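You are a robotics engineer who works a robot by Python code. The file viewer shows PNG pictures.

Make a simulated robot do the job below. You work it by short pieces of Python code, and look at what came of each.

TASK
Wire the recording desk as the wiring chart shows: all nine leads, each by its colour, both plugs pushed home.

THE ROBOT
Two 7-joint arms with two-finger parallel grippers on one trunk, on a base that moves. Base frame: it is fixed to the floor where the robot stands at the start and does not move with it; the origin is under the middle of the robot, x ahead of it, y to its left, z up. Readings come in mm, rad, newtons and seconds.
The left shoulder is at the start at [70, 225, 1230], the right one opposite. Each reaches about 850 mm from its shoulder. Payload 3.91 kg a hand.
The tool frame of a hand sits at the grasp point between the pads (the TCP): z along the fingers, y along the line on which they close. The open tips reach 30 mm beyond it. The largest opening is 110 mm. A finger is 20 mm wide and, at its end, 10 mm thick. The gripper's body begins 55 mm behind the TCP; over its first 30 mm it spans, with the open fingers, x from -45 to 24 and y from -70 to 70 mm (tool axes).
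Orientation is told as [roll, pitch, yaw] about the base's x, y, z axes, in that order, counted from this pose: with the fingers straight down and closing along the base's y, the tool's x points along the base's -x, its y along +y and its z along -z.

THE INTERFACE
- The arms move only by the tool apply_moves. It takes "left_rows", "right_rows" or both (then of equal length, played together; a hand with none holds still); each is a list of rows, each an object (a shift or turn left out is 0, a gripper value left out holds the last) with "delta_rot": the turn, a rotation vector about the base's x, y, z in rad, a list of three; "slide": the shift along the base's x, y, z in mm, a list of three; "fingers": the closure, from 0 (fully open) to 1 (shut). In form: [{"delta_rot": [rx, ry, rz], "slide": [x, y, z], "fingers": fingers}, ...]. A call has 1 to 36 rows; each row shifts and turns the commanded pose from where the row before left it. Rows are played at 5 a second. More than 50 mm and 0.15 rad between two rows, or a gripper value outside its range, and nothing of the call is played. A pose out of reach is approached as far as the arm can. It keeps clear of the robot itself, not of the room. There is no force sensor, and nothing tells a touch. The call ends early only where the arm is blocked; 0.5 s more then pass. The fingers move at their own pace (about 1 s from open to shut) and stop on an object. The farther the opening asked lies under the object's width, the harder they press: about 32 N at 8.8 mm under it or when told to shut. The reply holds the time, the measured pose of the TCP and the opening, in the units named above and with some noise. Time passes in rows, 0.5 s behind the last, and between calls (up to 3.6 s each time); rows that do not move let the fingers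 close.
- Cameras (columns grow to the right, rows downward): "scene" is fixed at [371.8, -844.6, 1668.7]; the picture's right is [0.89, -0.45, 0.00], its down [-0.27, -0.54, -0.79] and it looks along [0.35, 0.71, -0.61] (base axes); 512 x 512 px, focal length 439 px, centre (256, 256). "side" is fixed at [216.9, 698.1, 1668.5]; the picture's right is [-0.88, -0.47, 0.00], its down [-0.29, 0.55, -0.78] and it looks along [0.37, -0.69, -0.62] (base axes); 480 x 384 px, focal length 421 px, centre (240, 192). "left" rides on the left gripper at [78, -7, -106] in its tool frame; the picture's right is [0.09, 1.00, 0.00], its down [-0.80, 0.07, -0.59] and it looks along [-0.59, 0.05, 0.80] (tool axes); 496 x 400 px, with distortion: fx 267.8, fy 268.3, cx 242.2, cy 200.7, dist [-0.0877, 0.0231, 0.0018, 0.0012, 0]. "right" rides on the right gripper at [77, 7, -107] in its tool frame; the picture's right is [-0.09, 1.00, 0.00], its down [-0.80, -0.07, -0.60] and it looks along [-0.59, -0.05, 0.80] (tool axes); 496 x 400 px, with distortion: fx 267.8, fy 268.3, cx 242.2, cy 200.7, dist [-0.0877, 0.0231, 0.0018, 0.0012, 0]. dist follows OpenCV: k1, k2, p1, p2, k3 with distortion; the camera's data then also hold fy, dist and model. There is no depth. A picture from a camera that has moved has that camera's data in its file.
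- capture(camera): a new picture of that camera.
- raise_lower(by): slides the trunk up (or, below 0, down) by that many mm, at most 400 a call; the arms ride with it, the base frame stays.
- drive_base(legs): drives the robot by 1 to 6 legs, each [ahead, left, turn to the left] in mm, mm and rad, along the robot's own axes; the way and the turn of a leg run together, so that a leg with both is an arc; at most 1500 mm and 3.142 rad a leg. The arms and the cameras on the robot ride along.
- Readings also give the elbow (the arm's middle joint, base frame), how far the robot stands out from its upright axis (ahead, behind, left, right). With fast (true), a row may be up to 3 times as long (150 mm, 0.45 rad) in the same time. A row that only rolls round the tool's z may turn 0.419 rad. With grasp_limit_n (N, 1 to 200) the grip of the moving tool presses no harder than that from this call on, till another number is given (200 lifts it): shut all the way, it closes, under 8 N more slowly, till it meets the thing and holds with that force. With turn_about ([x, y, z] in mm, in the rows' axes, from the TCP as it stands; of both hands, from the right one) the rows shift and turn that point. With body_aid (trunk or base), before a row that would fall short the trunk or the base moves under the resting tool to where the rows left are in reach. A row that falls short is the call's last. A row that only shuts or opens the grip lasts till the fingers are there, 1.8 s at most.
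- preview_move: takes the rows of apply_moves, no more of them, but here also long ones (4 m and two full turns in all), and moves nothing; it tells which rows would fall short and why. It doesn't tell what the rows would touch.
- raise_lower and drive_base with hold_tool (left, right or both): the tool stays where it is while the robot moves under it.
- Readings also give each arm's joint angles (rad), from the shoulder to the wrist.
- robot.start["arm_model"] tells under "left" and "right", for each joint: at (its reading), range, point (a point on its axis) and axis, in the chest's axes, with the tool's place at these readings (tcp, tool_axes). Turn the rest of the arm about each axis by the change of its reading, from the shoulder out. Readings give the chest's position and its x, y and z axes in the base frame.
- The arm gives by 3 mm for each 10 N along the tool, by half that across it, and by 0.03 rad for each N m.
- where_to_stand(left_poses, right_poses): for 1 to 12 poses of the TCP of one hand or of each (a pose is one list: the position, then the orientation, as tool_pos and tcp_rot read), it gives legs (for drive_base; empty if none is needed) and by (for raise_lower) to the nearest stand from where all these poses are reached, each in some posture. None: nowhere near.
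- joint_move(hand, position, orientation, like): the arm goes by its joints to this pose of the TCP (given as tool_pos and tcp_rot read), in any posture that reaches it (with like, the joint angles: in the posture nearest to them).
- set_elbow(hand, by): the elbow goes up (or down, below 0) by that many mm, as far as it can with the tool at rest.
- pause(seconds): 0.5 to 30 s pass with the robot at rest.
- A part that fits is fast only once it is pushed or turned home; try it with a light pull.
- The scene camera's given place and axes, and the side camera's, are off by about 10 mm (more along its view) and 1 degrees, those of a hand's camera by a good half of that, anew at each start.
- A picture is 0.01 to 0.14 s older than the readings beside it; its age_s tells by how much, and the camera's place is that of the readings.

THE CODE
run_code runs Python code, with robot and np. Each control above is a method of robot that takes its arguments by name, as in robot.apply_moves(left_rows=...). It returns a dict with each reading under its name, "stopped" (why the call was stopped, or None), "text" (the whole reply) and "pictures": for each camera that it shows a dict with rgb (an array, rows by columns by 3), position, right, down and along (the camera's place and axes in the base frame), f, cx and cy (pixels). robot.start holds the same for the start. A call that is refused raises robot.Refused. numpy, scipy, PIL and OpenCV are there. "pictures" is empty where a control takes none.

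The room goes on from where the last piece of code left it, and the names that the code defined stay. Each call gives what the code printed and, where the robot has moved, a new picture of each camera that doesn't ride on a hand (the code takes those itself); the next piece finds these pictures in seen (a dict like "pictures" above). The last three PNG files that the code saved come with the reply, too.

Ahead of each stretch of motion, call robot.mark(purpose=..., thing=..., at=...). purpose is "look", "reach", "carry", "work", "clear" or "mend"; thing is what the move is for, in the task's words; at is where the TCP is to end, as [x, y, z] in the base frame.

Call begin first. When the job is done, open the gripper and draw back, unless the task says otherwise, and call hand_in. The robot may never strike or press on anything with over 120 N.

Request:
begin()

```text
The code runs in /workdir/runs/start0.
time: 0.0
left_tool_pos: [298.2, 391.2, 1136.2]
left_tcp_rot: [-0.001, 0.003, 0.002]
left_finger_gap: 110.2
left_joint angles: [0.419, 2.419, -0.223, 2.299, -1.204, 0.757, 2.161]
left_elbow: [-2.5, 428.3, 1439.9]
right_tool_pos: [423.8, -286.6, 1165.5]
right_tcp_rot: [0.0, 0.002, 0.0]
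right_finger_gap: 109.8
right_joint angles: [-0.248, 2.45, 0.494, 1.965, -1.255, 0.803, 2.44]
right_elbow: [145.9, -407.9, 1456.1]
trunk travel left (down, up): [-725.0, 215.0]
robot x, y, heading: [0.3, -2.3, 0.005]
stands out: [476.0, 265.0, 504.0, 489.0]
chest position: [2.3, 0.2, 1228.8]
chest axes: [[1.0, 0.0, -0.0024], [0.0, 1.0, -0.0003], [0.0024, 0.0003, 1.0]]
at 0 s; pictures: scene, side
```

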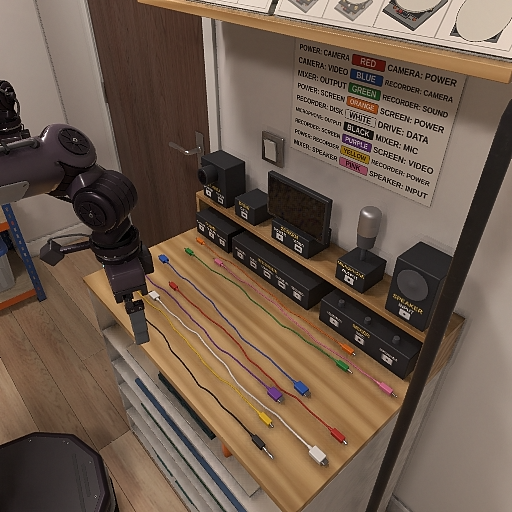

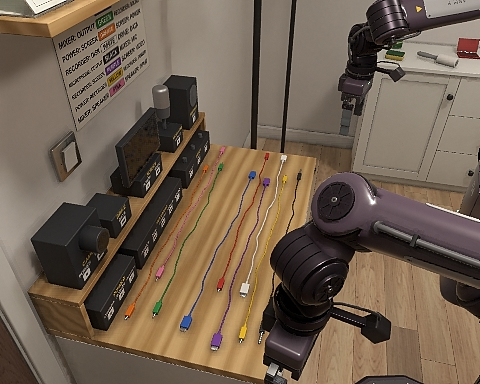

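```python
import numpy as np, cv2, pickle
from PIL import Image
print(robot.start.keys())
print(robot.start["arm_model"])
def save(p,name,scale=2,crop=None):
    im=p['rgb'] if isinstance(p,dict) else p
    if crop is not None: im=im[crop[1]:crop[3],crop[0]:crop[2]]
    im=cv2.resize(im,None,fx=scale,fy=scale,interpolation=cv2.INTER_CUBIC)
    Image.fromarray(im).save(name)
L=robot.capture(camera='left'); R=robot.capture(camera='right')
print(L['text'])
print({k:v for k,v in L['pictures']['left'].items() if k!='rgb'})
print({k:v for k,v in robot.start['pictures']['scene'].items() if k!='rgb'})
save(L['pictures']['left'],'l.png');save(R['pictures']['right'],'r.png')
save(robot.start['pictures']['scene'],'s.png',3,(130,20,490,500))
```

```text
dict_keys(['stopped', 'text', 'time', 'left_tool_pos', 'left_tcp_rot', 'left_finger_gap', 'left_joint angles', 'left_elbow', 'right_tool_pos', 'right_tcp_rot', 'right_finger_gap', 'right_joint angles', 'right_elbow', 'trunk travel left (down, up)', 'robot x, y, heading', 'stands out', 'chest position', 'chest axes', 'pictures', 'arm_model'])
{'left': {'at': [0.41958, 2.41955, -0.22323, 2.29808, -1.20515, 0.75712, 2.16037], 'range': [[-1.15192, 2.96706], [-0.40143, 2.56563], [-2.56563, 2.56563], [0.03491, 2.51327], [-1.46608, 1.46608], [-2.00713, 2.00713], [-3.00197, 3.00197]], 'point': [[67.0, 154.6, 0.4], [67.0, 224.6, 0.4], [39.4, 284.0, 62.1], [-6.2, 426.1, 211.2], [262.2, 348.4, 151.9], [291.1, 391.2, 97.5], [291.3, 391.2, 42.5]], 'axis': [[0.0, -1.0, -0.0003], [0.9122, -0.0001, 0.4097], [0.3074, -0.6606, -0.6849], [0.062, 0.7321, -0.6784], [-0.4016, -0.6039, -0.6885], [-0.8311, 0.5561, -0.003], [-0.0038, -0.0003, 1.0]], 'slides': [False, False, False, False, False, False, False], 'tcp': [291.8, 391.2, -92.5], 'tool_axes': [[-1.0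, 0.0002, -0.0038], [0.0002, 1.0, 0.0003], [0.0038, 0.0003, -1.0]]}, 'right': {'at': [-0.24696, 2.44992, 0.4941, 1.96489, -1.25524, 0.80198, 2.44014], 'range': [[-1.15192, 2.96706], [-0.40143, 2.56563], [-2.56563, 2.56563], [0.03491, 2.51327], [-1.46608, 1.46608], [-2.00713, 2.00713], [-3.00197, 3.00197]], 'point': [[67.0, -155.4, 0.3], [67.0, -225.4, 0.3], [83.8, -282.9, 67.5], [141.5, -409.5, 226.0], [375.7, -252.6, 179.8], [417.1, -287.4, 127.8], [417.3, -287.3, 72.8]], 'axis': [[0.0, -1.0, -0.0003], [-0.9702, -0.0001, 0.2422], [0.1865, -0.6381, 0.747], [-0.3242, 0.6778, 0.6599], [0.5283, -0.449, 0.7207], [0.6454, 0.7638, 0.0028], [0.0039, 0.0003, -1.0]], 'slides': [False, False, False, False, False, False, False], 'tcp': [417.9, -287.3, -62.2], 'tool_axes': [[-1.0, 0.0002, -0.0039], [0.0002, 1.0, 0.0003], [0.0039, 0.0003, -1.0]]}}
taken
{'position': array([ 219.2,  385.7, 1242.1]), 'right': array([-0.0899,  0.9959, -0.001 ]), 'down': array([0.8015, 0.0729, 0.5934]), 'along': array([ 0.5911,  0.0526, -0.8049]), 'f': 267.8, 'cx': 242.2, 'cy': 200.7, 'fy': 268.3, 'dist': array([-0.0877,  0.0231,  0.0018,  0.0012,  0.    ]), 'model': 'radial', 'age_s': 0.043}
{'position': array([ 371.8, -844.6, 1668.7]), 'right': array([ 0.8946, -0.4468,  0.    ]), 'down': array([-0.2719, -0.5445, -0.7934]), 'along': array([ 0.3545,  0.7098, -0.6087]), 'f': 439.0, 'cx': 256.0, 'cy': 256.0, 'age_s': 0.022}
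at 0 s; pictures: l.png, r.png, s.png
```

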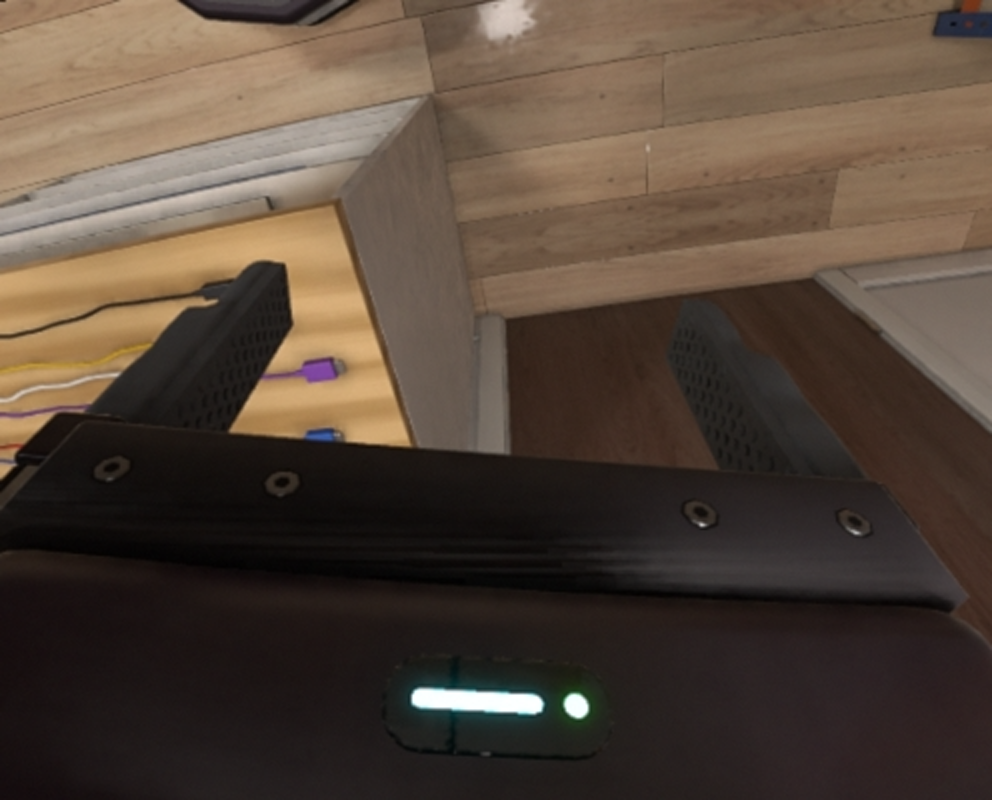

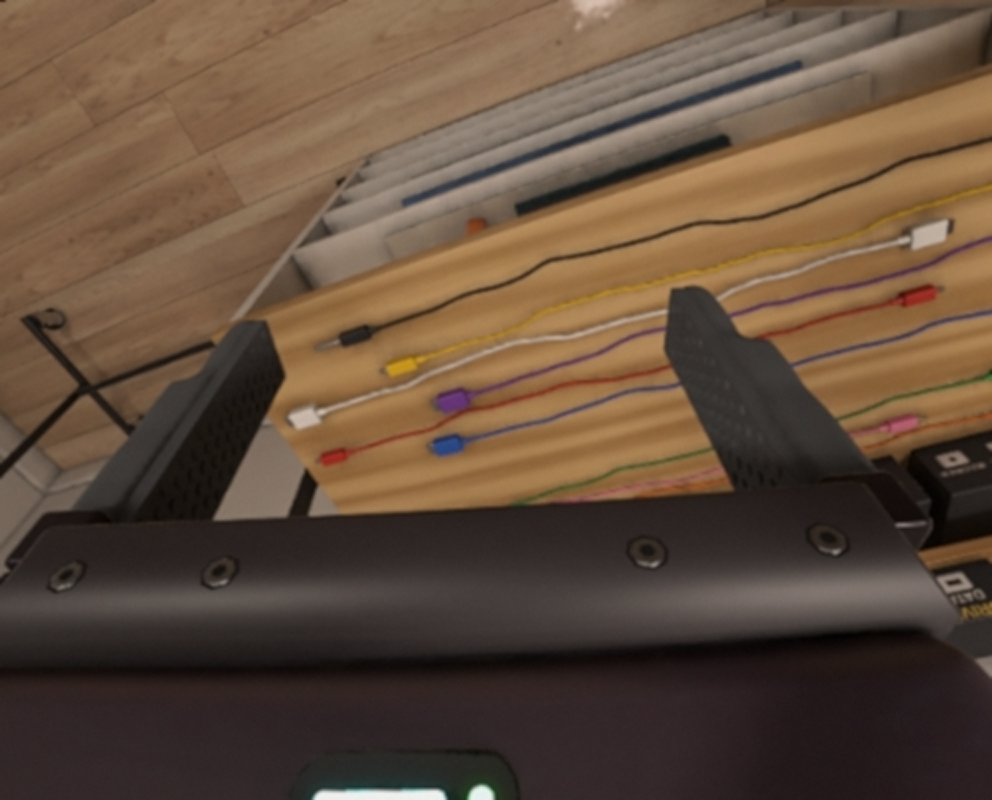

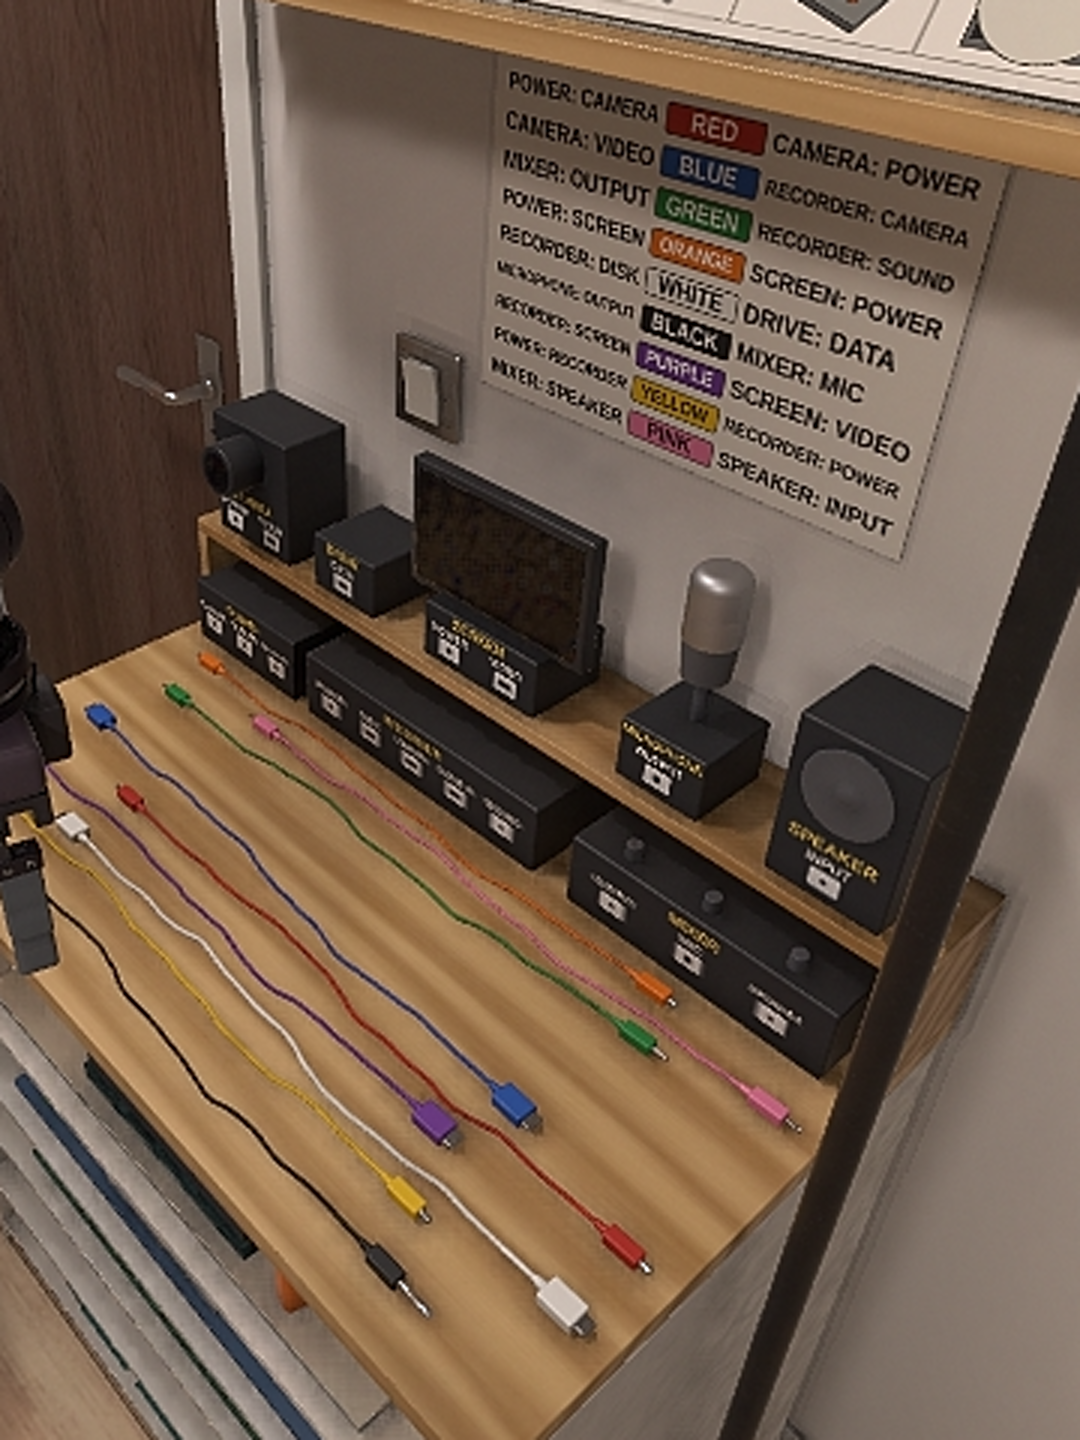

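```python
def avg(cam,n=6):
    ps=[robot.capture(camera=cam)['pictures'][cam] for i in range(n)]
    p=dict(ps[0]); p['rgb']=np.mean([q['rgb'].astype(float) for q in ps],0).round().astype(np.uint8)
    for k in ['position','right','down','along']:
        p[k]=np.mean([q[k] for q in ps],0)
    return p
S0=avg('scene');D0=avg('side');L0=avg('left');R0=avg('right')
print(robot.capture(camera='side').keys())
save(D0,'d.png',4,(10,60,330,384))
save(S0,'s.png',5,(185,140,445,390))
```

```text
dict_keys(['stopped', 'text', 'taken', 'pictures'])
at 0 s; pictures: d.png, s.png
```

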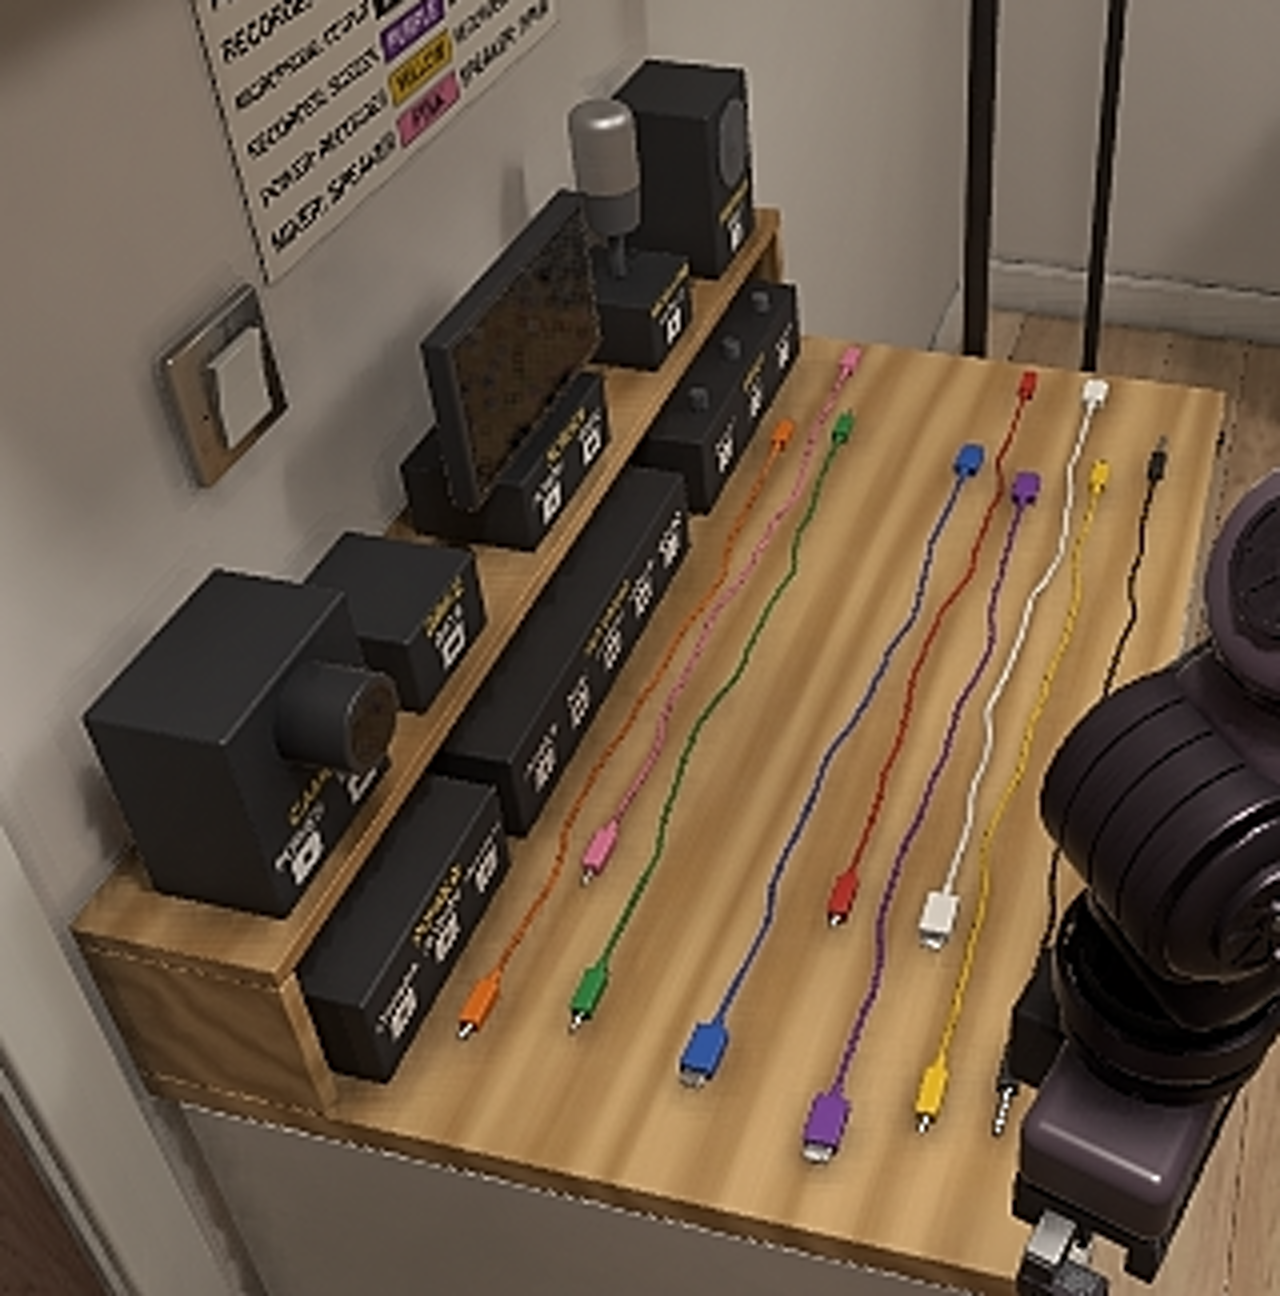

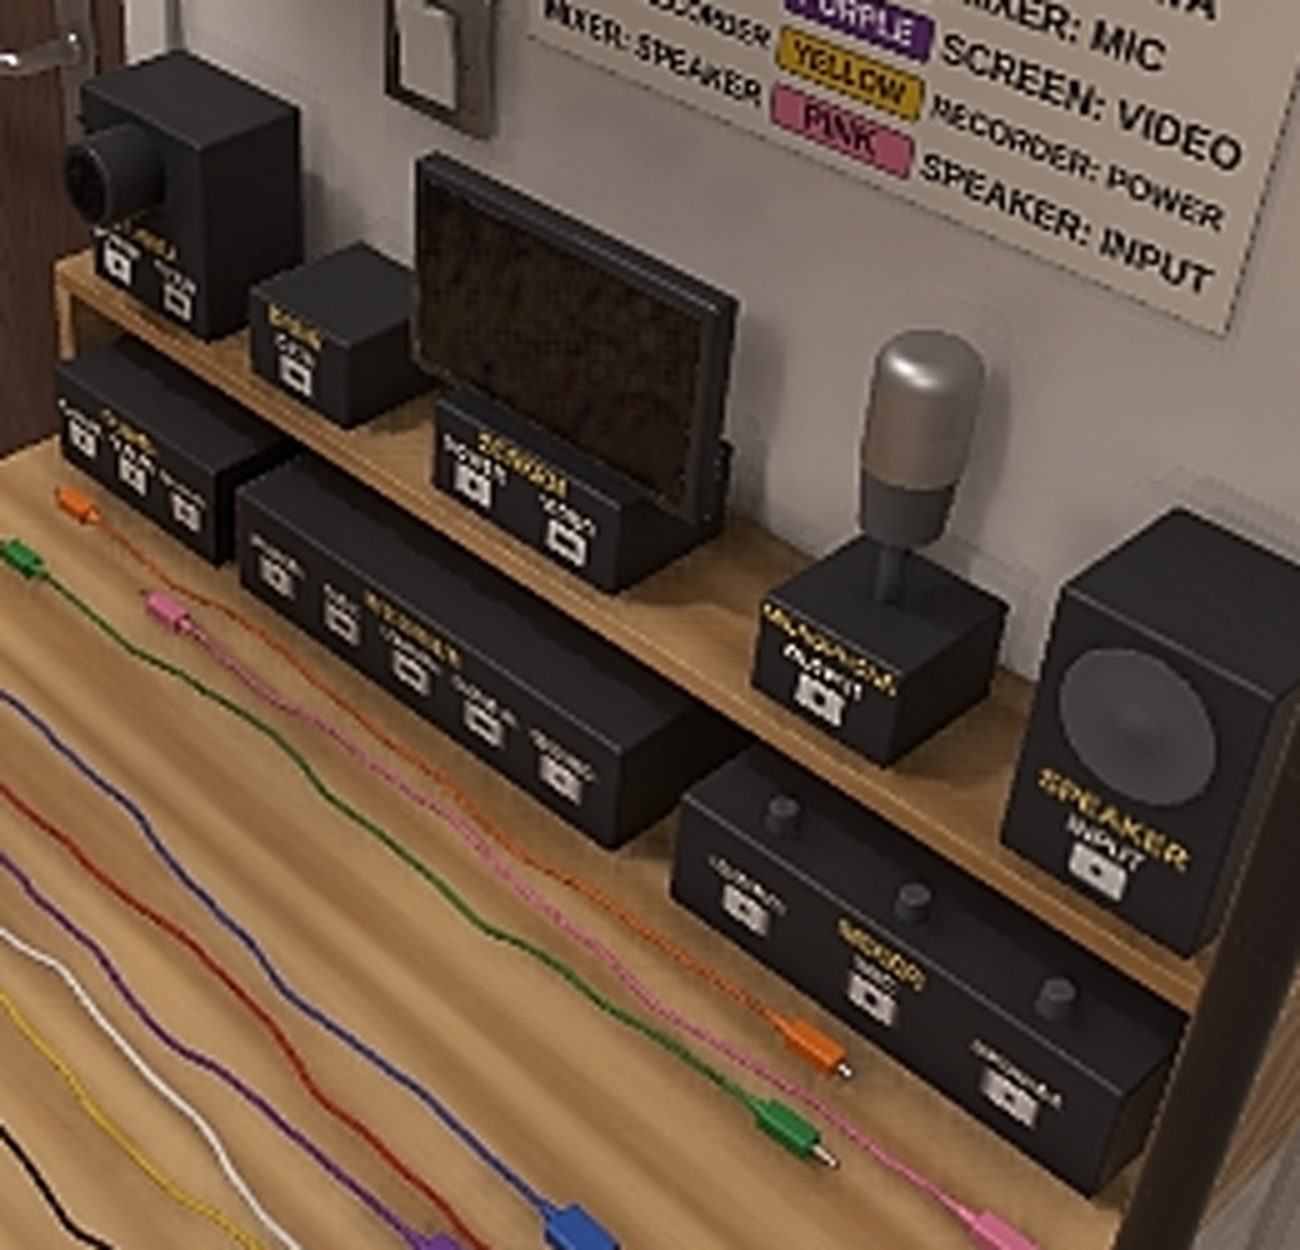

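```python
from scipy.spatial.transform import Rotation as Rot
from scipy.optimize import least_squares
np.set_printoptions(precision=3,suppress=True,linewidth=160)
def camR(p): return np.array([p['right'],p['down'],p['along']]).T
def Kof(p): return np.array([[p['f'],0,p['cx']],[0,p.get('fy',p['f']),p['cy']],[0,0,1.]])
def ray(p,uv):
    d=p.get('dist',np.zeros(5))
    n=cv2.undistortPointsIter(np.array([[uv]],float),Kof(p),np.array(d,float),None,None,(cv2.TERM_CRITERIA_COUNT|cv2.TERM_CRITERIA_EPS,50,1e-9))[0,0]
    v=camR(p)@np.array([n[0],n[1],1.]); return np.array(p['position'],float),v/np.linalg.norm(v)
def proj(p,X):
    X=np.atleast_2d(np.array(X,float))
    c=(X-p['position'])@camR(p)
    x=c[:,0]/c[:,2];y=c[:,1]/c[:,2]
    k1,k2,p1,p2,k3=p.get('dist',np.zeros(5))
    r2=x*x+y*y; f=1+k1*r2+k2*r2*r2+k3*r2**3
    xd=x*f+2*p1*x*y+p2*(r2+2*x*x); yd=y*f+p1*(r2+2*y*y)+2*p2*x*y
    return np.stack([p['f']*xd+p['cx'],p.get('fy',p['f'])*yd+p['cy']],1)
def tri(obs):
    A=np.zeros((3,3));b=np.zeros(3)
    for p,uv in obs:
        o,d=ray(p,uv);M=np.eye(3)-np.outer(d,d);A+=M;b+=M@o
    X=np.linalg.solve(A,b)
    return X,[np.round(proj(p,X)[0]-uv,1) for p,uv in obs]
def onz(p,uv,z):
    o,d=ray(p,uv);return o+d*(z-o[2])/d[2]
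def un(uv,sc,crop=(0,0)): return ((uv[0]+.5)/sc-.5+crop[0],(uv[1]+.5)/sc-.5+crop[1])
s3=lambda u,v:un((u,v),3,(130,20)); s5=lambda u,v:un((u,v),5,(185,140)); d4=lambda u,v:un((u,v),4,(10,60)); h2=lambda u,v:un((u,v),2)
pts={
'orangeL':[(S0,s3(211,662)),(D0,d4(481,1003))],
'greenL':[(S0,s3(177,695)),(D0,d4(589,992))],
'pinkL':[(S0,s3(265,727)),(D0,d4(600,847)),(R0,h2(900,424))],
'blueL':[(S0,s3(100,716)),(D0,d4(704,1048)),(L0,h2(320,437))],
'redL':[(S0,s3(131,797)),(D0,d4(843,895)),(R0,h2(918,296))],
'whiteL':[(S0,s3(73,827)),(D0,d4(938,913)),(R0,h2(929,236))],
'purpleL':[(D0,d4(826,1120)),(L0,h2(318,370))],
'orangeR':[(S0,s3(653,987)),(D0,d4(782,435))],
'greenR':[(S0,s3(637,1036)),(D0,d4(842,428))],
'pinkR':[(S0,s3(768,1106)),(D0,d4(850,361))],
'blueR':[(S0,s3(514,1103)),(D0,d4(969,460)),(R0,h2(448,445))],
'redR':[(S0,s3(624,1245)),(D0,d4(1027,385)),(R0,h2(334,457))],
'purpleR':[(S0,s3(435,1122)),(D0,d4(1026,489)),(R0,h2(453,401))],
'whiteR':[(S0,s3(562,1303)),(D0,d4(1095,392)),(R0,h2(303,416))],
'yellowR':[(S0,s3(406,1197)),(D0,d4(1099,476)),(R0,h2(401,367))],
'blackR':[(S0,s3(384,1265)),(D0,d4(1157,465)),(R0,h2(355,336))],
'cam_pow':[(S0,s5(118,265)),(D0,d4(306,860))],
'drive':[(S0,s5(296,378)),(D0,d4(454,647))],
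'scr_pow':[(S0,s5(473,486)),(D0,d4(551,505))],
'scr_vid':[(S0,s5(567,545)),(D0,d4(592,440))],
'mic':[(S0,s5(819,705)),(D0,d4(673,325))],
'spk':[(S0,s5(1097,872)),(D0,d4(736,234))],
'p1':[(S0,s5(85,440)),(D0,d4(403,1018))],
'p2':[(S0,s5(133,476)),(D0,d4(447,940))],
'p3':[(S0,s5(185,513)),(D0,d4(488,868))],
'r1':[(S0,s5(277,580)),(D0,d4(545,771))],
'r2':[(S0,s5(341,625)),(D0,d4(581,706))],
'r3':[(S0,s5(411,675)),(D0,d4(613,650))],
'r4':[(S0,s5(483,727)),(D0,d4(644,597))],
'r5':[(S0,s5(560,782)),(D0,d4(673,545))],
'm1':[(S0,s5(746,912)),(D0,d4(725,457))],
'm2':[(S0,s5(872,1002)),(D0,d4(756,402))],
'm3':[(S0,s5(1009,1101)),(D0,d4(785,352))],
}
for k,o in pts.items(): print(k,*tri(o))
```

```text
orangeL [731.383 288.098 832.084] [array([-0.2,  0.2]), array([-0.3, -0.2])]
greenL [679.679 250.969 830.155] [array([ 0.1, -0. ]), array([0.1, 0.1])]
pinkL [742.96  154.385 827.553] [array([0.9, 1.3]), array([ 0.3, -0.2]), array([2.7, 0.4])]
blueL [593.797 249.904 827.367] [array([-0.2,  1.3]), array([1.9, 1.2]), array([0.9, 4. ])]
redL [585.064 113.448 826.375] [array([0.5, 1.4]), array([ 0.1, -0.2]), array([2.7, 0.4])]
whiteL [524.492  98.562 827.264] [array([0.8, 0.6]), array([ 0.4, -0. ]), array([ 2. , -0.2])]
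purpleL [521.502 244.118 800.111] [array([0. , 1.1]), array([-0.9,  0.7])]
orangeR [ 892.091 -300.54   824.143] [array([-1.3,  1.4]), array([-1.1, -0.9])]
greenR [ 851.83  -335.188  823.124] [array([-1.3,  1.3]), array([-1. , -0.8])]
pinkR [ 901.287 -433.549  822.453] [array([-1.7,  1.7]), array([-1.1, -0.9])]
blueR [ 731.692 -349.561  822.64 ] [array([-0.5,  2.9]), array([-0.3, -1.3]), array([2.6, 0.3])]
redR [ 739.262 -481.207  821.152] [array([-0.9,  3.3]), array([-0.3, -1.5]), array([2.8, 0.1])]
purpleR [ 671.608 -336.606  821.8  ] [array([-0.2,  2.6]), array([-0.3, -1.4]), array([ 2.8, -0.2])]
whiteR [ 678.129 -497.999  822.78 ] [array([-0.8,  3.5]), array([-0. , -1.5]), array([3.5, 0.4])]
yellowR [ 624.245 -382.183  822.52 ] [array([0. , 2.5]), array([-0.1, -1.5]), array([ 3.2, -0.5])]
blackR [ 586.779 -420.411  821.943] [array([-0.3,  2.7]), array([ 0. , -1.4]), array([ 3.4, -0. ])]
cam_pow [786.398 330.3   974.016] [array([-0.4,  0.4]), array([-0.7, -0.5])]
drive [831.322 160.214 971.396] [array([-0.6,  0.7]), array([-0.8, -0.7])]
scr_pow [870.521  16.146 970.15 ] [array([-0.9,  1.1]), array([-1.1, -1. ])]
scr_vid [888.551 -55.786 972.303] [array([-0.7,  0.8]), array([-0.7, -0.7])]
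mic [ 933.14  -218.958  967.595] [array([-1. ,  1.2]), array([-0.9, -0.9])]
spk [ 973.128 -369.18   967.901] [array([-1.8,  2. ]), array([-1.2, -1.3])]
p1 [752.74  326.73  852.063] [array([-0.4,  0.4]), array([-0.6, -0.4])]
p2 [765.895 272.712 852.782] [array([-0.2,  0.3]), array([-0.4, -0.3])]
p3 [779.553 218.345 853.631] [array([-0.3,  0.3]), array([-0.4, -0.3])]
r1 [803.63  132.973 849.488] [array([-0.5,  0.5]), array([-0.6, -0.4])]
r2 [818.38   73.794 851.353] [array([-0.4,  0.5]), array([-0.5, -0.4])]
r3 [834.641  15.51  849.738] [array([-0.5,  0.6]), array([-0.6, -0.5])]
r4 [849.538 -43.056 849.573] [array([-0.6,  0.7]), array([-0.7, -0.5])]
r5 [ 864.447 -102.789  850.921] [array([-0.6,  0.6]), array([-0.6, -0.5])]
m1 [ 900.373 -226.289  845.3  ] [array([-1.2,  1.3]), array([-1.1, -0.9])]
m2 [ 920.098 -305.484  846.786] [array([-1.3,  1.4]), array([-1. , -0.9])]
m3 [ 939.243 -384.407  848.035] [array([-1.3,  1.4]), array([-1. , -0.8])]
at 0 s; pictures: none, as the robot has not moved
```

```python
TH=np.radians(14.7)
U=np.array([np.cos(TH),np.sin(TH),0]);V=np.array([-np.sin(TH),np.cos(TH),0]);Z=np.array([0,0,1.])
RD=np.array([U,V,Z]).T
w2d=lambda X:np.array(X)@RD
d2w=lambda X:np.array(X)@RD.T
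for k,o in pts.items(): print(k,w2d(tri(o)[0]).round(0))
more={
'shelf_front_left_top':[(S0,s5(57,262)),(D0,d4(276,978))],
'shelf_front_right_top':None,
'desk_front_left':[(S0,(82.5,277)),(L0,h2(338,199))],
'desk_front_right':[(D0,d4(1224,393)),(R0,h2(215,335))],
'power_top_right_front':[(S0,s5(217,476)),(D0,d4(495,787))],
'power_top_left_front':[(S0,s5(57,366)),(D0,d4(357,1004))],
'rec_top_left':[(S0,s5(238,493)),(D0,d4(508,765))],
'rec_top_right':[(S0,s5(620,748)),(D0,d4(683,474))],
'rec_bot_right':[(S0,s5(612,848)),(D0,d4(689,545))],
'mix_top_left':[(S0,s5(683,797)),(D0,d4(700,440))],
'mix_top_right':[(S0,s5(1110,1090)),(D0,d4(795,285))],
'lens':[(S0,s5(88,180)),(D0,d4(370,720))],
'screen_tl':[(S0,s5(418,160)),(D0,d4(441,348))],
'screen_tr':[(S0,s5(718,310)),(D0,d4(582,195))],
'spk_tl':[(S0,s5(1060,590)),(D0,d4(712,117))],
'mic_top':[(S0,s5(930,360)),(D0,d4(602,118))],
}
for k,o in more.items():
    if o: X,e=tri(o);print(k,w2d(X).round(0),e)
save(D0,'d.png',2);save(S0,'s.png',2)
```

```text
orangeL [781.  93. 832.]
greenL [721.  70. 830.]
pinkL [758. -39. 828.]
blueL [638.  91. 827.]
redL [595. -39. 826.]
whiteL [532. -38. 827.]
purpleL [566. 104. 800.]
orangeR [ 787. -517.  824.]
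greenR [ 739. -540.  823.]
pinkR [ 762. -648.  822.]
blueR [ 619. -524.  823.]
redR [ 593. -653.  821.]
purpleR [ 564. -496.  822.]
whiteR [ 530. -654.  823.]
yellowR [ 507. -528.  823.]
blackR [ 461. -556.  822.]
cam_pow [844. 120. 974.]
drive [845. -56. 971.]
scr_pow [ 846. -205.  970.]
scr_vid [ 845. -279.  972.]
mic [ 847. -449.  968.]
spk [ 848. -604.  968.]
p1 [811. 125. 852.]
p2 [810.  69. 853.]
p3 [809.  13. 854.]
r1 [811. -75. 849.]
r2 [ 810. -136.  851.]
r3 [ 811. -197.  850.]
r4 [ 811. -257.  850.]
r5 [ 810. -319.  851.]
m1 [ 813. -447.  845.]
m2 [ 812. -529.  847.]
m3 [ 811. -610.  848.]
shelf_front_left_top [835. 179. 954.] [array([-0.7,  0.8]), array([-1.3, -1. ])]
desk_front_left [411. 184. 819.] [array([-1.7,  1.1]), array([0.7, 3.9])]
desk_front_right [ 417. -709.  797.] [array([-0.2, -0.1]), array([-0. , -0.4])]
power_top_right_front [812. -17. 895.] [array([-0.5,  0.6]), array([-0.8, -0.6])]
power_top_left_front [813. 151. 898.] [array([ 0.1, -0. ]), array([0.1, 0.1])]
rec_top_left [813. -37. 894.] [array([-0.4,  0.5]), array([-0.6, -0.5])]
rec_top_right [ 813. -354.  895.] [array([-1.3,  1.4]), array([-1.2, -1.1])]
rec_bot_right [ 814. -355.  823.] [array([-1.1,  1.1]), array([-1. , -0.8])]
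mix_top_left [ 813. -400.  894.] [array([-0.8,  0.9]), array([-0.7, -0.6])]
mix_top_right [ 812. -653.  893.] [array([-1.5,  1.6]), array([-1. , -0.9])]
lens [ 806.   89. 1058.] [array([-0.6,  0.7]), array([-1.1, -0.9])]
screen_tl [ 863. -138. 1136.] [array([-1. ,  1.5]), array([-1.3, -1.5])]
screen_tr [ 862. -346. 1134.] [array([-1.9,  2.7]), array([-1.8, -2.2])]
spk_tl [ 843. -557. 1099.] [array([-2.2,  2.9]), array([-1.5, -1.9])]
mic_top [ 887. -448. 1143.] [array([-2.1,  3. ]), array([-1.7, -2.3])]
at 0 s; pictures: d.png, s.png
```

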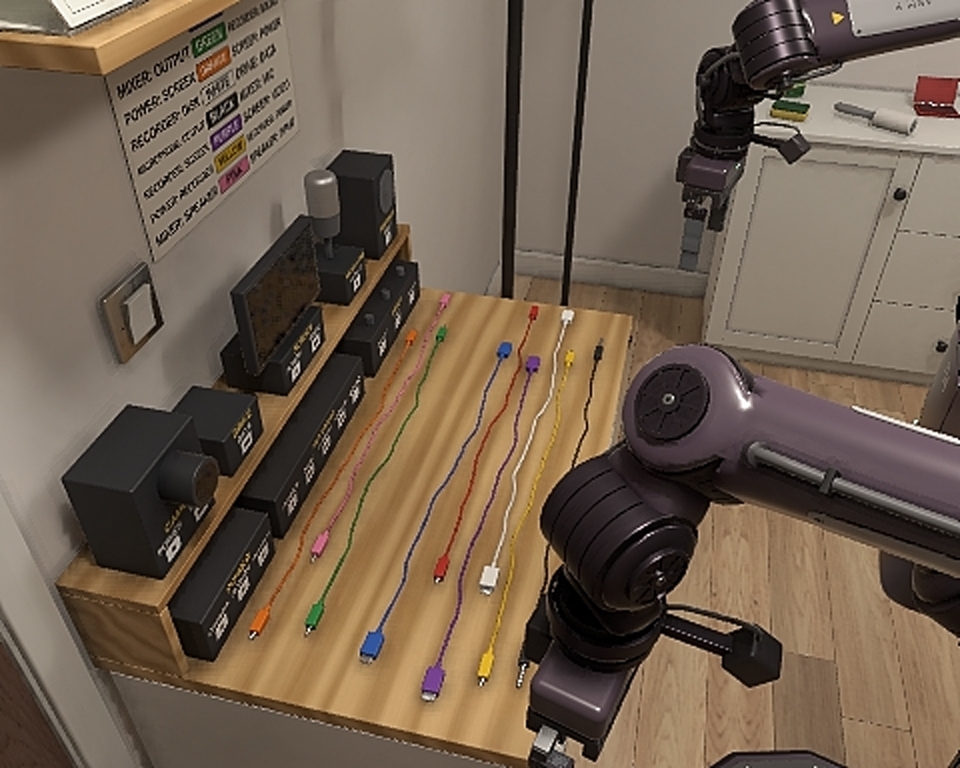

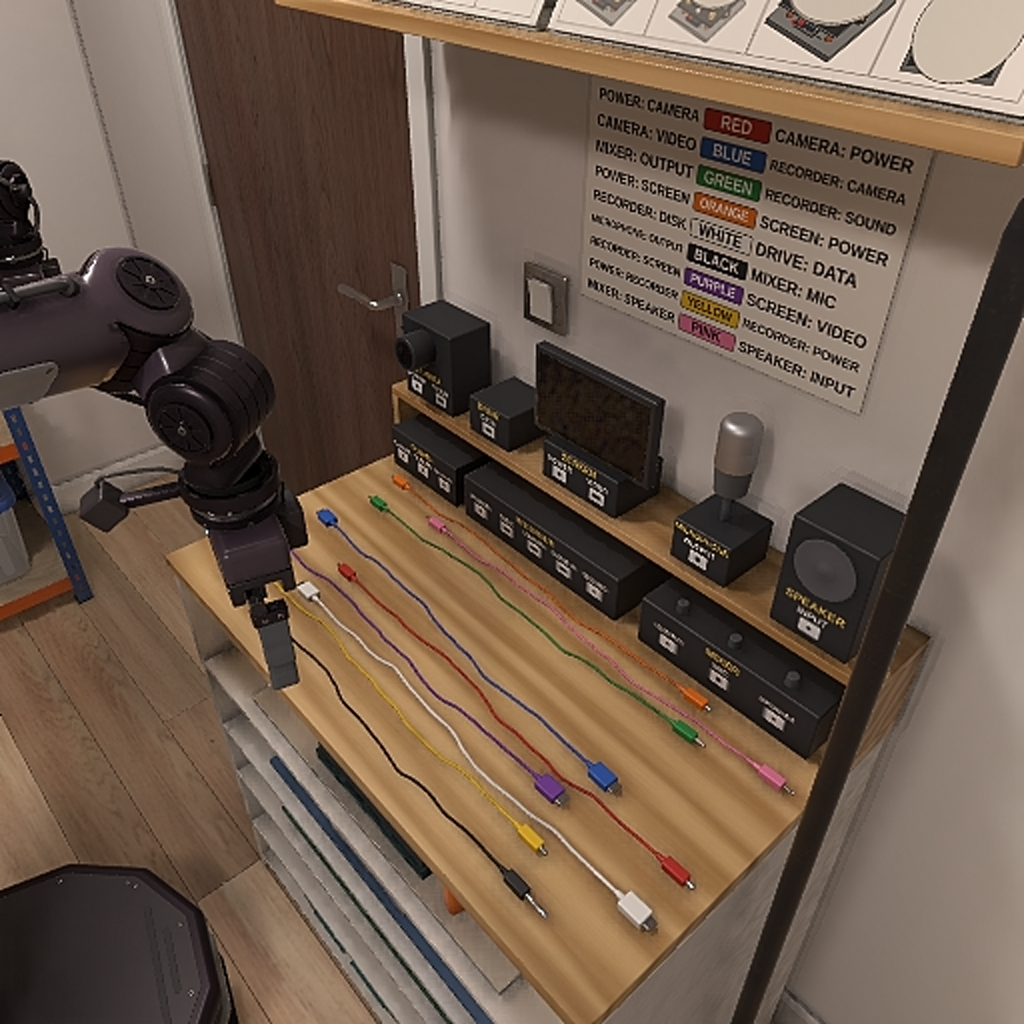

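```python
def plane(p,a,b):
    o,d1=ray(p,a);_,d2=ray(p,b);n=np.cross(d1,d2);n/=np.linalg.norm(n);return n,n@o
def inter(pl1,pl2,z):
    A=np.array([pl1[0][:2],pl2[0][:2]]);b=np.array([pl1[1]-pl1[0][2]*z,pl2[1]-pl2[0][2]*z]);return np.r_[np.linalg.solve(A,b),z]
a=plane(D0,h2(513,0),h2(507,295));b=plane(S0,h2(1015,240),h2(745,1020));c=plane(D0,h2(585,0),h2(566,305))
for z in (500,1000,1400): print(w2d(inter(a,b,z)),w2d(inter(c,b,z)))
print('foot',w2d(onz(R0,h2(85,390),50)),w2d(onz(R0,h2(40,322),50)))
print('wall shelf', [w2d(x) for x in [tri([(S0,h2(275,3)),(D0,h2(100,60))])[0]]])
AM=robot.start['arm_model']
def fk(arm,q,full=False):
    m=AM[arm];R=np.eye(3);t=np.zeros(3);P=[];Ax=[]
    for i in range(7):
        ax=np.array(m['axis'][i]);ax=ax/np.linalg.norm(ax);pt=np.array(m['point'][i])
        P.append(R@pt+t);Ax.append(R@ax)
        Ri=Rot.from_rotvec(ax*(q[i]-m['at'][i])).as_matrix()
        t=R@(pt-Ri@pt)+t;R=R@Ri
    p=R@np.array(m['tcp'])+t;T=R@np.array(m['tool_axes']).T
    if full: return p,T,np.array(P),np.array(Ax)
    return p,T
R00=np.diag([-1,1,-1.])
def rpy2R(r): return Rot.from_euler('xyz',r).as_matrix()@R00
def R2rpy(R): return Rot.from_matrix(R@R00.T).as_euler('xyz')
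def ik(arm,p,T,q0,w=0.02,it=60):
    rg=np.array(AM[arm]['range']);q=np.clip(np.array(q0,float),rg[:,0]+1e-3,rg[:,1]-1e-3)
    for k in range(it):
        pp,TT,P,Ax=fk(arm,q,True)
        e=np.r_[(p-pp)/300,Rot.from_matrix(T@TT.T).as_rotvec()]
        if np.linalg.norm(e)<1e-4: break
        J=np.vstack([np.cross(Ax,pp-P).T/300,Ax.T])
        free=np.ones(7,bool)
        for _ in range(3):
            Jf=J*free;dq=Jf.T@np.linalg.solve(Jf@Jf.T+w*w*np.eye(6),e)
            dq*=min(1,0.3/max(1e-9,np.abs(dq).max()))
            bad=((q+dq<rg[:,0])|(q+dq>rg[:,1]))&free
            if not bad.any():break
            free&=~bad
        q=np.clip(q+dq,rg[:,0],rg[:,1])
    return q,np.linalg.norm(e)
for arm in AM:
    print(arm,fk(arm,np.zeros(7),True))
```

```text
[ 659.234 -746.568  500.   ] [ 545.243 -785.078  500.   ]
[ 659.594 -742.643 1000.   ] [ 549.944 -779.687 1000.   ]
[ 659.882 -739.503 1400.   ] [ 553.705 -775.373 1400.   ]
foot [  673.323 -1748.702    50.   ] [  452.384 -1701.015    50.   ]
wall shelf [array([ 723.271,  178.863, 1511.44 ])]
left (array([  69.221,  224.973, -849.537]), array([[-1.   ,  0.   ,  0.003],
       [ 0.   ,  1.   ,  0.   ],
       [-0.003,  0.   , -1.   ]]), array([[  67.   ,  154.6  ,    0.4  ],
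       [  66.991,  224.6  ,    0.402],
       [  67.317,  224.698,  -89.581],
       [  87.84 ,  224.72 , -299.537],
       [  68.54 ,  224.841, -584.527],
       [  68.735,  224.929, -659.537],
       [  68.893,  224.955, -714.537]]), array([[ 0.   , -1.   , -0.   ],
       [ 1.   ,  0.   ,  0.003],
       [-0.003, -0.   ,  1.   ],
       [-0.   , -1.   , -0.   ],
       [ 1.   , -0.   ,  0.003],
       [-0.   , -1.   , -0.   ],
       [-0.003, -0.   ,  1.   ]]))
right (array([  69.083, -225.106, -849.658]), array([[-1.   ,  0.   ,  0.002],
       [ 0.   ,  1.   ,  0.   ],
       [-0.002,  0.   , -1.   ]]), array([[  67.   , -155.4  ,    0.3  ],
       [  66.995, -225.4  ,    0.299],
       [  67.222, -225.295,  -89.724],
       [  87.724, -225.299, -299.626],
       [  68.376, -225.128, -584.63 ],
       [  68.522, -225.093, -659.657],
       [  68.709, -225.124, -714.657]]), array([[ 0.   , -1.   , -0.   ],
       [-1.   , -0.   , -0.002],
       [ 0.002,  0.   , -1.   ],
       [-0.   , -1.   , -0.   ],
       [-1.   ,  0.   , -0.002],
       [-0.   , -1.   , -0.   ],
       [ 0.002,  0.   , -1.   ]]))
at 0 s; pictures: none, as the robot has not moved
```

```python
def Rd(psi,phi,rho=0):
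    psi,phi,rho=np.radians([psi,phi,rho])
    return Rot.from_euler('z',psi).as_matrix()@Rot.from_euler('x',rho).as_matrix()@Rot.from_euler('y',-phi).as_matrix()@R00
print(Rd(0,30))
rng=np.random.default_rng(0)
def margin(arm,q):
    rg=np.array(AM[arm]['range']);return np.minimum(q-rg[:,0],rg[:,1]-q)
def sols(arm,p,T,n=40):
    rg=np.array(AM[arm]['range']);out=[]
    for i in range(n):
        q,e=ik(arm,p,T,rng.uniform(rg[:,0],rg[:,1])*0.8+0.2*np.array([.5,.5,0,1.3,0,-.5,0]))
        if e<1e-3: out.append(q)
    return out
stand=np.array([70,-255,1230.])
key={'orangeL':((781,80,850),65,40),'blackL':((465,50,850),90,35),'pinkL':((758,-50,850),75,35),'orangeR':((787,-505,850),-65,40),'whiteR':((530,-640,850),-90,35),'blackR':((461,-540,850),-90,35),
'p1':((776,125,875),0,35),'r3':((776,-197,875),0,35),'m3':((776,-610,875),0,35),'cam':((803,120,993),0,45),'spk':((809,-604,997),0,35),'mic':((809,-449,997),0,35)}
for arm in AM:
  for k,(p,psi,phi) in key.items():
    ss=sols(arm,np.array(p)-stand,Rd(psi,phi),25)
    if not ss: print(arm,k,'none');continue
    ss.sort(key=lambda q:-margin(arm,q).min())
    q=ss[0];print(arm,k,len(ss),q.round(2),'m',margin(arm,q).min().round(2),'elbow',(fk(arm,q,True)[2][3]+stand).round(0))
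print(onz(S0,h2(218,950),250),onz(S0,h2(218,950),350))
```

```text
[[-0.866  0.     0.5  ]
 [ 0.     1.     0.   ]
 [-0.5    0.    -0.866]]
left orangeL 16 [ 0.93  0.25 -0.74  0.66 -0.05 -1.31  1.54] m 0.63 elbow [ 382.   32. 1067.]
left blackL 11 [ 1.71  0.52 -2.34  1.84 -1.46 -0.22 -1.8 ] m 0.01 elbow [ 404.  105. 1253.]
left pinkL 19 [ 1.    0.02 -0.74  0.54 -0.18 -1.5   1.9 ] m 0.42 elbow [ 398.  -39. 1082.]
left orangeR none
left whiteR none
left blackR 12 [ 1.08 -0.21 -1.54  1.11 -0.86 -0.24  1.07] m 0.2 elbow [ 393. -111. 1096.]
left p1 17 [ 1.3   0.8  -1.6   0.99 -0.69 -0.14  1.71] m 0.78 elbow [ 353.  170. 1172.]
left r3 14 [ 1.06  0.2  -1.1   0.94 -0.77 -0.83  1.66] m 0.6 elbow [ 402.   12. 1094.]
left m3 none
left cam 19 [ 1.61  0.88 -1.82  1.17 -0.63 -0.13  1.86] m 0.75 elbow [ 343.  188. 1233.]
left spk none
left mic none
right orangeL none
right blackL 8 [ 0.87 -0.31 -1.21  0.96 -0.96 -0.49  0.73] m 0.09 elbow [ 355. -371. 1055.]
right pinkL none
right orangeR 16 [ 1.01  0.08 -0.83  0.52 -0.04 -1.34  1.64] m 0.48 elbow [ 398. -489. 1082.]
right whiteR 12 [ 0.13  0.6  -0.32  1.75  0.06 -1.86  1.75] m 0.15 elbow [ 189. -644.  984.]
right blackR 6 [ 1.78  0.37 -2.45  1.86 -1.36 -0.11 -1.71] m 0.11 elbow [ 418. -578. 1276.]
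right p1 none
right r3 16 [ 1.04 -0.16 -0.96  0.63 -0.47 -0.96  1.34] m 0.24 elbow [ 397. -417. 1093.]
right m3 20 [ 0.65  0.39 -0.05  1.03 -0.7  -0.93  0.63] m 0.77 elbow [ 321. -594. 1021.]
right cam none
right spk 13 [ 0.86  0.26  0.15  1.03 -0.7  -1.25  0.46] m 0.66 elbow [ 370. -559. 1057.]
right mic 20 [ 0.96  0.25 -0.33  1.04 -0.93 -1.15  1.13] m 0.53 elbow [ 388. -547. 1078.]
[257.273 -13.275 250.   ] [265.345 -71.873 350.   ]
at 0 s; pictures: none, as the robot has not moved
```

```python
def best(arm,p,T,seeds=None):
    rg=np.array(AM[arm]['range']);b=(-9,None)
    if seeds is None: seeds=[[0.7,0.3,-0.3,1.1,-0.5,-1.0,0.6],[1.1,0.3,-1.2,1.0,-0.6,-0.6,1.5],[0.5,0.4,0.3,1.3,-0.5,-1.3,0]]
    for s in seeds:
        q,e=ik(arm,p,T,s,it=40)
        if e>1e-3: continue
        for k in range(8):
            pp,TT,P,Ax=fk(arm,q,True);J=np.vstack([np.cross(Ax,pp-P).T/300,Ax.T]);n=np.linalg.svd(J)[2][-1]
            c=lambda q:np.sum(1/(margin(arm,q).clip(1e-3)+.05)**2)
            cand=[q+n*s_ for s_ in(-.3,-.1,0,.1,.3)];qq=min(cand,key=c)
            if qq is cand[2]:break
            q2,e=ik(arm,p,T,qq,it=15)
            if e>1e-3:break
            q=q2
        m=margin(arm,q).min()
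        if m>b[0]:b=(m,q)
    return b
import time
t=time.time()
for zz in (1230,1150):
  print('z',zz)
  for nm,(u,z,psi,phi) in {'low':(776,875,0,35),'up':(809,997,0,35),'cam':(803,993,0,46),'orange':(775,850,65,40),'green':(721,850,90,35),'red':(594,850,90,35),'black':(461,850,90,35)}.items():
    row=[]
    for dv in (-250,-200,-150,-100,0,100,200,250,300,350,400,450,500):
        m,q=best('left',np.array([u-90,dv,z-zz]),Rd(psi,phi));row.append(f'{dv}:{m:.2f}' if m>-1 else f'{dv}:--')
    print(nm,' '.join(row))
print(time.time()-t)
```

```text
z 1230
low -250:-- -200:-- -150:-- -100:0.16 0:0.47 100:0.65 200:0.77 250:0.77 300:0.73 350:0.72 400:0.74 450:0.78 500:0.78
up -250:-- -200:-- -150:-- -100:0.10 0:0.37 100:0.49 200:0.53 250:0.56 300:0.59 350:0.61 400:0.65 450:0.69 500:0.75
cam -250:-- -200:-- -150:0.06 -100:0.25 0:0.51 100:0.68 200:0.76 250:0.70 300:0.66 350:0.68 400:0.72 450:0.73 500:0.76
orange -250:-- -200:-- -150:-- -100:-- 0:-- 100:0.19 200:0.50 250:0.53 300:0.57 350:0.63 400:0.69 450:0.77 500:0.66
green -250:-- -200:-- -150:-- -100:-- 0:-- 100:0.21 200:0.24 250:0.26 300:0.29 350:0.34 400:0.40 450:0.47 500:0.56
red -250:-- -200:-- -150:-- -100:-- 0:-- 100:-- 200:-- 250:0.02 300:0.07 350:0.13 400:0.20 450:0.27 500:0.35
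black -250:-- -200:-- -150:-- -100:-- 0:-- 100:-- 200:-- 250:-- 300:-- 350:0.08 400:0.17 450:0.25 500:0.34
z 1150
low -250:-- -200:-- -150:0.00 -100:0.19 0:0.42 100:0.54 200:0.57 250:0.60 300:0.62 350:0.62 400:0.64 450:0.66 500:0.73
up -250:-- -200:-- -150:-- -100:0.08 0:0.29 100:0.38 200:0.44 250:0.45 300:0.47 350:0.47 400:0.50 450:0.54 500:0.58
cam -250:-- -200:-- -150:0.06 -100:0.23 0:0.42 100:0.53 200:0.56 250:0.58 300:0.57 350:0.59 400:0.61 450:0.64 500:0.71
orange -250:-- -200:-- -150:-- -100:-- 0:-- 100:0.32 200:0.32 250:0.35 300:0.39 350:0.45 400:0.51 450:0.58 500:0.67
green -250:-- -200:-- -150:-- -100:-- 0:-- 100:0.06 200:0.05 250:0.07 300:0.11 350:0.16 400:0.22 450:0.29 500:0.37
red -250:-- -200:-- -150:-- -100:-- 0:-- 100:-- 200:-- 250:-- 300:-- 350:-- 400:0.02 450:0.10 500:0.17
black -250:-- -200:-- -150:-- -100:-- 0:-- 100:-- 200:-- 250:-- 300:-- 350:-- 400:-- 450:0.06 500:0.15
10.567655086517334
at 0 s; pictures: none, as the robot has not moved
```

```python
for zz in (1290,1350,1420):
  print('z',zz)
  for nm,(u,z,psi,phi) in {'low':(776,875,0,35),'up':(809,997,0,35),'cam':(803,993,0,46),'orange':(775,850,65,40),'green':(721,850,90,30),'red':(594,850,90,30),'red46':(594,850,90,46),'black':(461,850,90,30),'blackin':(461,850,-90,30),'redin':(594,850,-90,46)}.items():
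    row=[]
    for dv in (-300,-200,-150,-100,0,100,200,250,300,350,400,450):
        m,q=best('left',np.array([u-90,dv,z-zz]),Rd(psi,phi));row.append(f'{dv}:{m:.2f}' if m>-1 else f'{dv}:--')
    print(nm,' '.join(row))
```

```text
z 1290
low -300:-- -200:-- -150:-- -100:0.01 0:0.44 100:0.66 200:0.85 250:0.82 300:0.80 350:0.80 400:0.81 450:0.75
up -300:-- -200:-- -150:-- -100:0.08 0:0.39 100:0.57 200:0.63 250:0.66 300:0.69 350:0.72 400:0.73 450:0.72
cam -300:-- -200:-- -150:-- -100:0.23 0:0.53 100:0.74 200:0.84 250:0.79 300:0.79 350:0.80 400:0.82 450:0.83
orange -300:-- -200:-- -150:-- -100:-- 0:-- 100:-- 200:0.38 250:0.52 300:0.60 350:0.61 400:0.58 450:0.48
green -300:-- -200:-- -150:-- -100:-- 0:-- 100:-- 200:0.43 250:0.44 300:0.47 350:0.51 400:0.57 450:0.58
red -300:-- -200:-- -150:-- -100:-- 0:0.14 100:0.11 200:0.15 250:0.19 300:0.24 350:0.29 400:0.35 450:0.42
red46 -300:-- -200:-- -150:-- -100:-- 0:0.07 100:0.02 200:0.05 250:0.09 300:0.14 350:0.21 400:0.29 450:0.37
black -300:-- -200:-- -150:-- -100:-- 0:-- 100:-- 200:0.05 250:0.11 300:0.18 350:0.26 400:0.33 450:0.40
blackin -300:0.05 -200:0.42 -150:0.59 -100:0.68 0:0.70 100:0.63 200:0.65 250:0.64 300:0.62 350:0.59 400:0.55 450:0.51
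redin -300:-- -200:0.35 -150:0.52 -100:0.67 0:0.82 100:0.78 200:0.76 250:0.71 300:0.71 350:0.63 400:0.48 450:0.30
z 1350
low -300:-- -200:-- -150:-- -100:-- 0:0.33 100:0.60 200:0.79 250:0.87 300:0.85 350:0.77 400:0.65 450:0.52
up -300:-- -200:-- -150:-- -100:-- 0:0.39 100:0.60 200:0.74 250:0.77 300:0.78 350:0.78 400:0.80 450:0.73
cam -300:-- -200:-- -150:-- -100:0.16 0:0.51 100:0.74 200:0.94 250:0.97 300:0.95 350:0.95 400:0.94 450:0.89
orange -300:-- -200:-- -150:-- -100:-- 0:-- 100:-- 200:-- 250:-- 300:-- 350:-- 400:-- 450:--
green -300:-- -200:-- -150:-- -100:-- 0:-- 100:-- 200:-- 250:0.21 300:0.32 350:0.31 400:0.09 450:--
red -300:-- -200:-- -150:-- -100:-- 0:0.15 100:0.28 200:0.31 250:0.34 300:0.39 350:0.44 400:0.50 450:0.57
red46 -300:-- -200:-- -150:-- -100:-- 0:-- 100:0.20 200:0.21 250:0.24 300:0.29 350:0.35 400:0.43 450:0.52
black -300:-- -200:-- -150:-- -100:0.06 0:0.10 100:0.12 200:0.20 250:0.26 300:0.33 350:0.40 400:0.47 450:0.55
blackin -300:-- -200:0.39 -150:0.55 -100:0.71 0:0.76 100:0.77 200:0.76 250:0.74 300:0.72 350:0.70 400:0.66 450:0.64
redin -300:-- -200:0.21 -150:0.40 -100:0.57 0:0.82 100:0.84 200:0.83 250:0.79 300:0.70 350:0.55 400:0.39 450:--
z 1420
low -300:-- -200:-- -150:-- -100:-- 0:-- 100:0.38 200:0.54 250:0.53 300:0.48 350:0.37 400:-- 450:--
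up -300:-- -200:-- -150:-- -100:-- 0:0.29 100:0.57 200:0.74 250:0.81 300:0.80 350:0.73 400:0.63 450:0.50
cam -300:-- -200:-- -150:-- -100:-- 0:0.42 100:0.68 200:0.87 250:0.94 300:0.98 350:0.91 400:0.81 450:0.65
orange -300:-- -200:-- -150:-- -100:-- 0:-- 100:-- 200:-- 250:-- 300:-- 350:-- 400:-- 450:--
green -300:-- -200:-- -150:-- -100:-- 0:-- 100:-- 200:-- 250:-- 300:-- 350:-- 400:-- 450:--
red -300:-- -200:-- -150:-- -100:-- 0:-- 100:0.33 200:0.52 250:0.55 300:0.59 350:0.64 400:0.70 450:0.77
red46 -300:-- -200:-- -150:-- -100:-- 0:-- 100:-- 200:0.43 250:0.47 300:0.51 350:0.57 400:0.64 450:0.72
black -300:-- -200:-- -150:-- -100:-- 0:0.30 100:0.31 200:0.38 250:0.44 300:0.50 350:0.57 400:0.64 450:0.71
blackin -300:-- -200:0.29 -150:0.46 -100:0.62 0:0.83 100:0.84 200:0.82 250:0.81 300:0.79 350:0.79 400:0.79 450:0.78
redin -300:-- -200:-- -150:-- -100:0.34 0:0.63 100:0.74 200:0.64 250:0.54 300:0.37 350:-- 400:-- 450:--
at 0 s; pictures: none, as the robot has not moved
```

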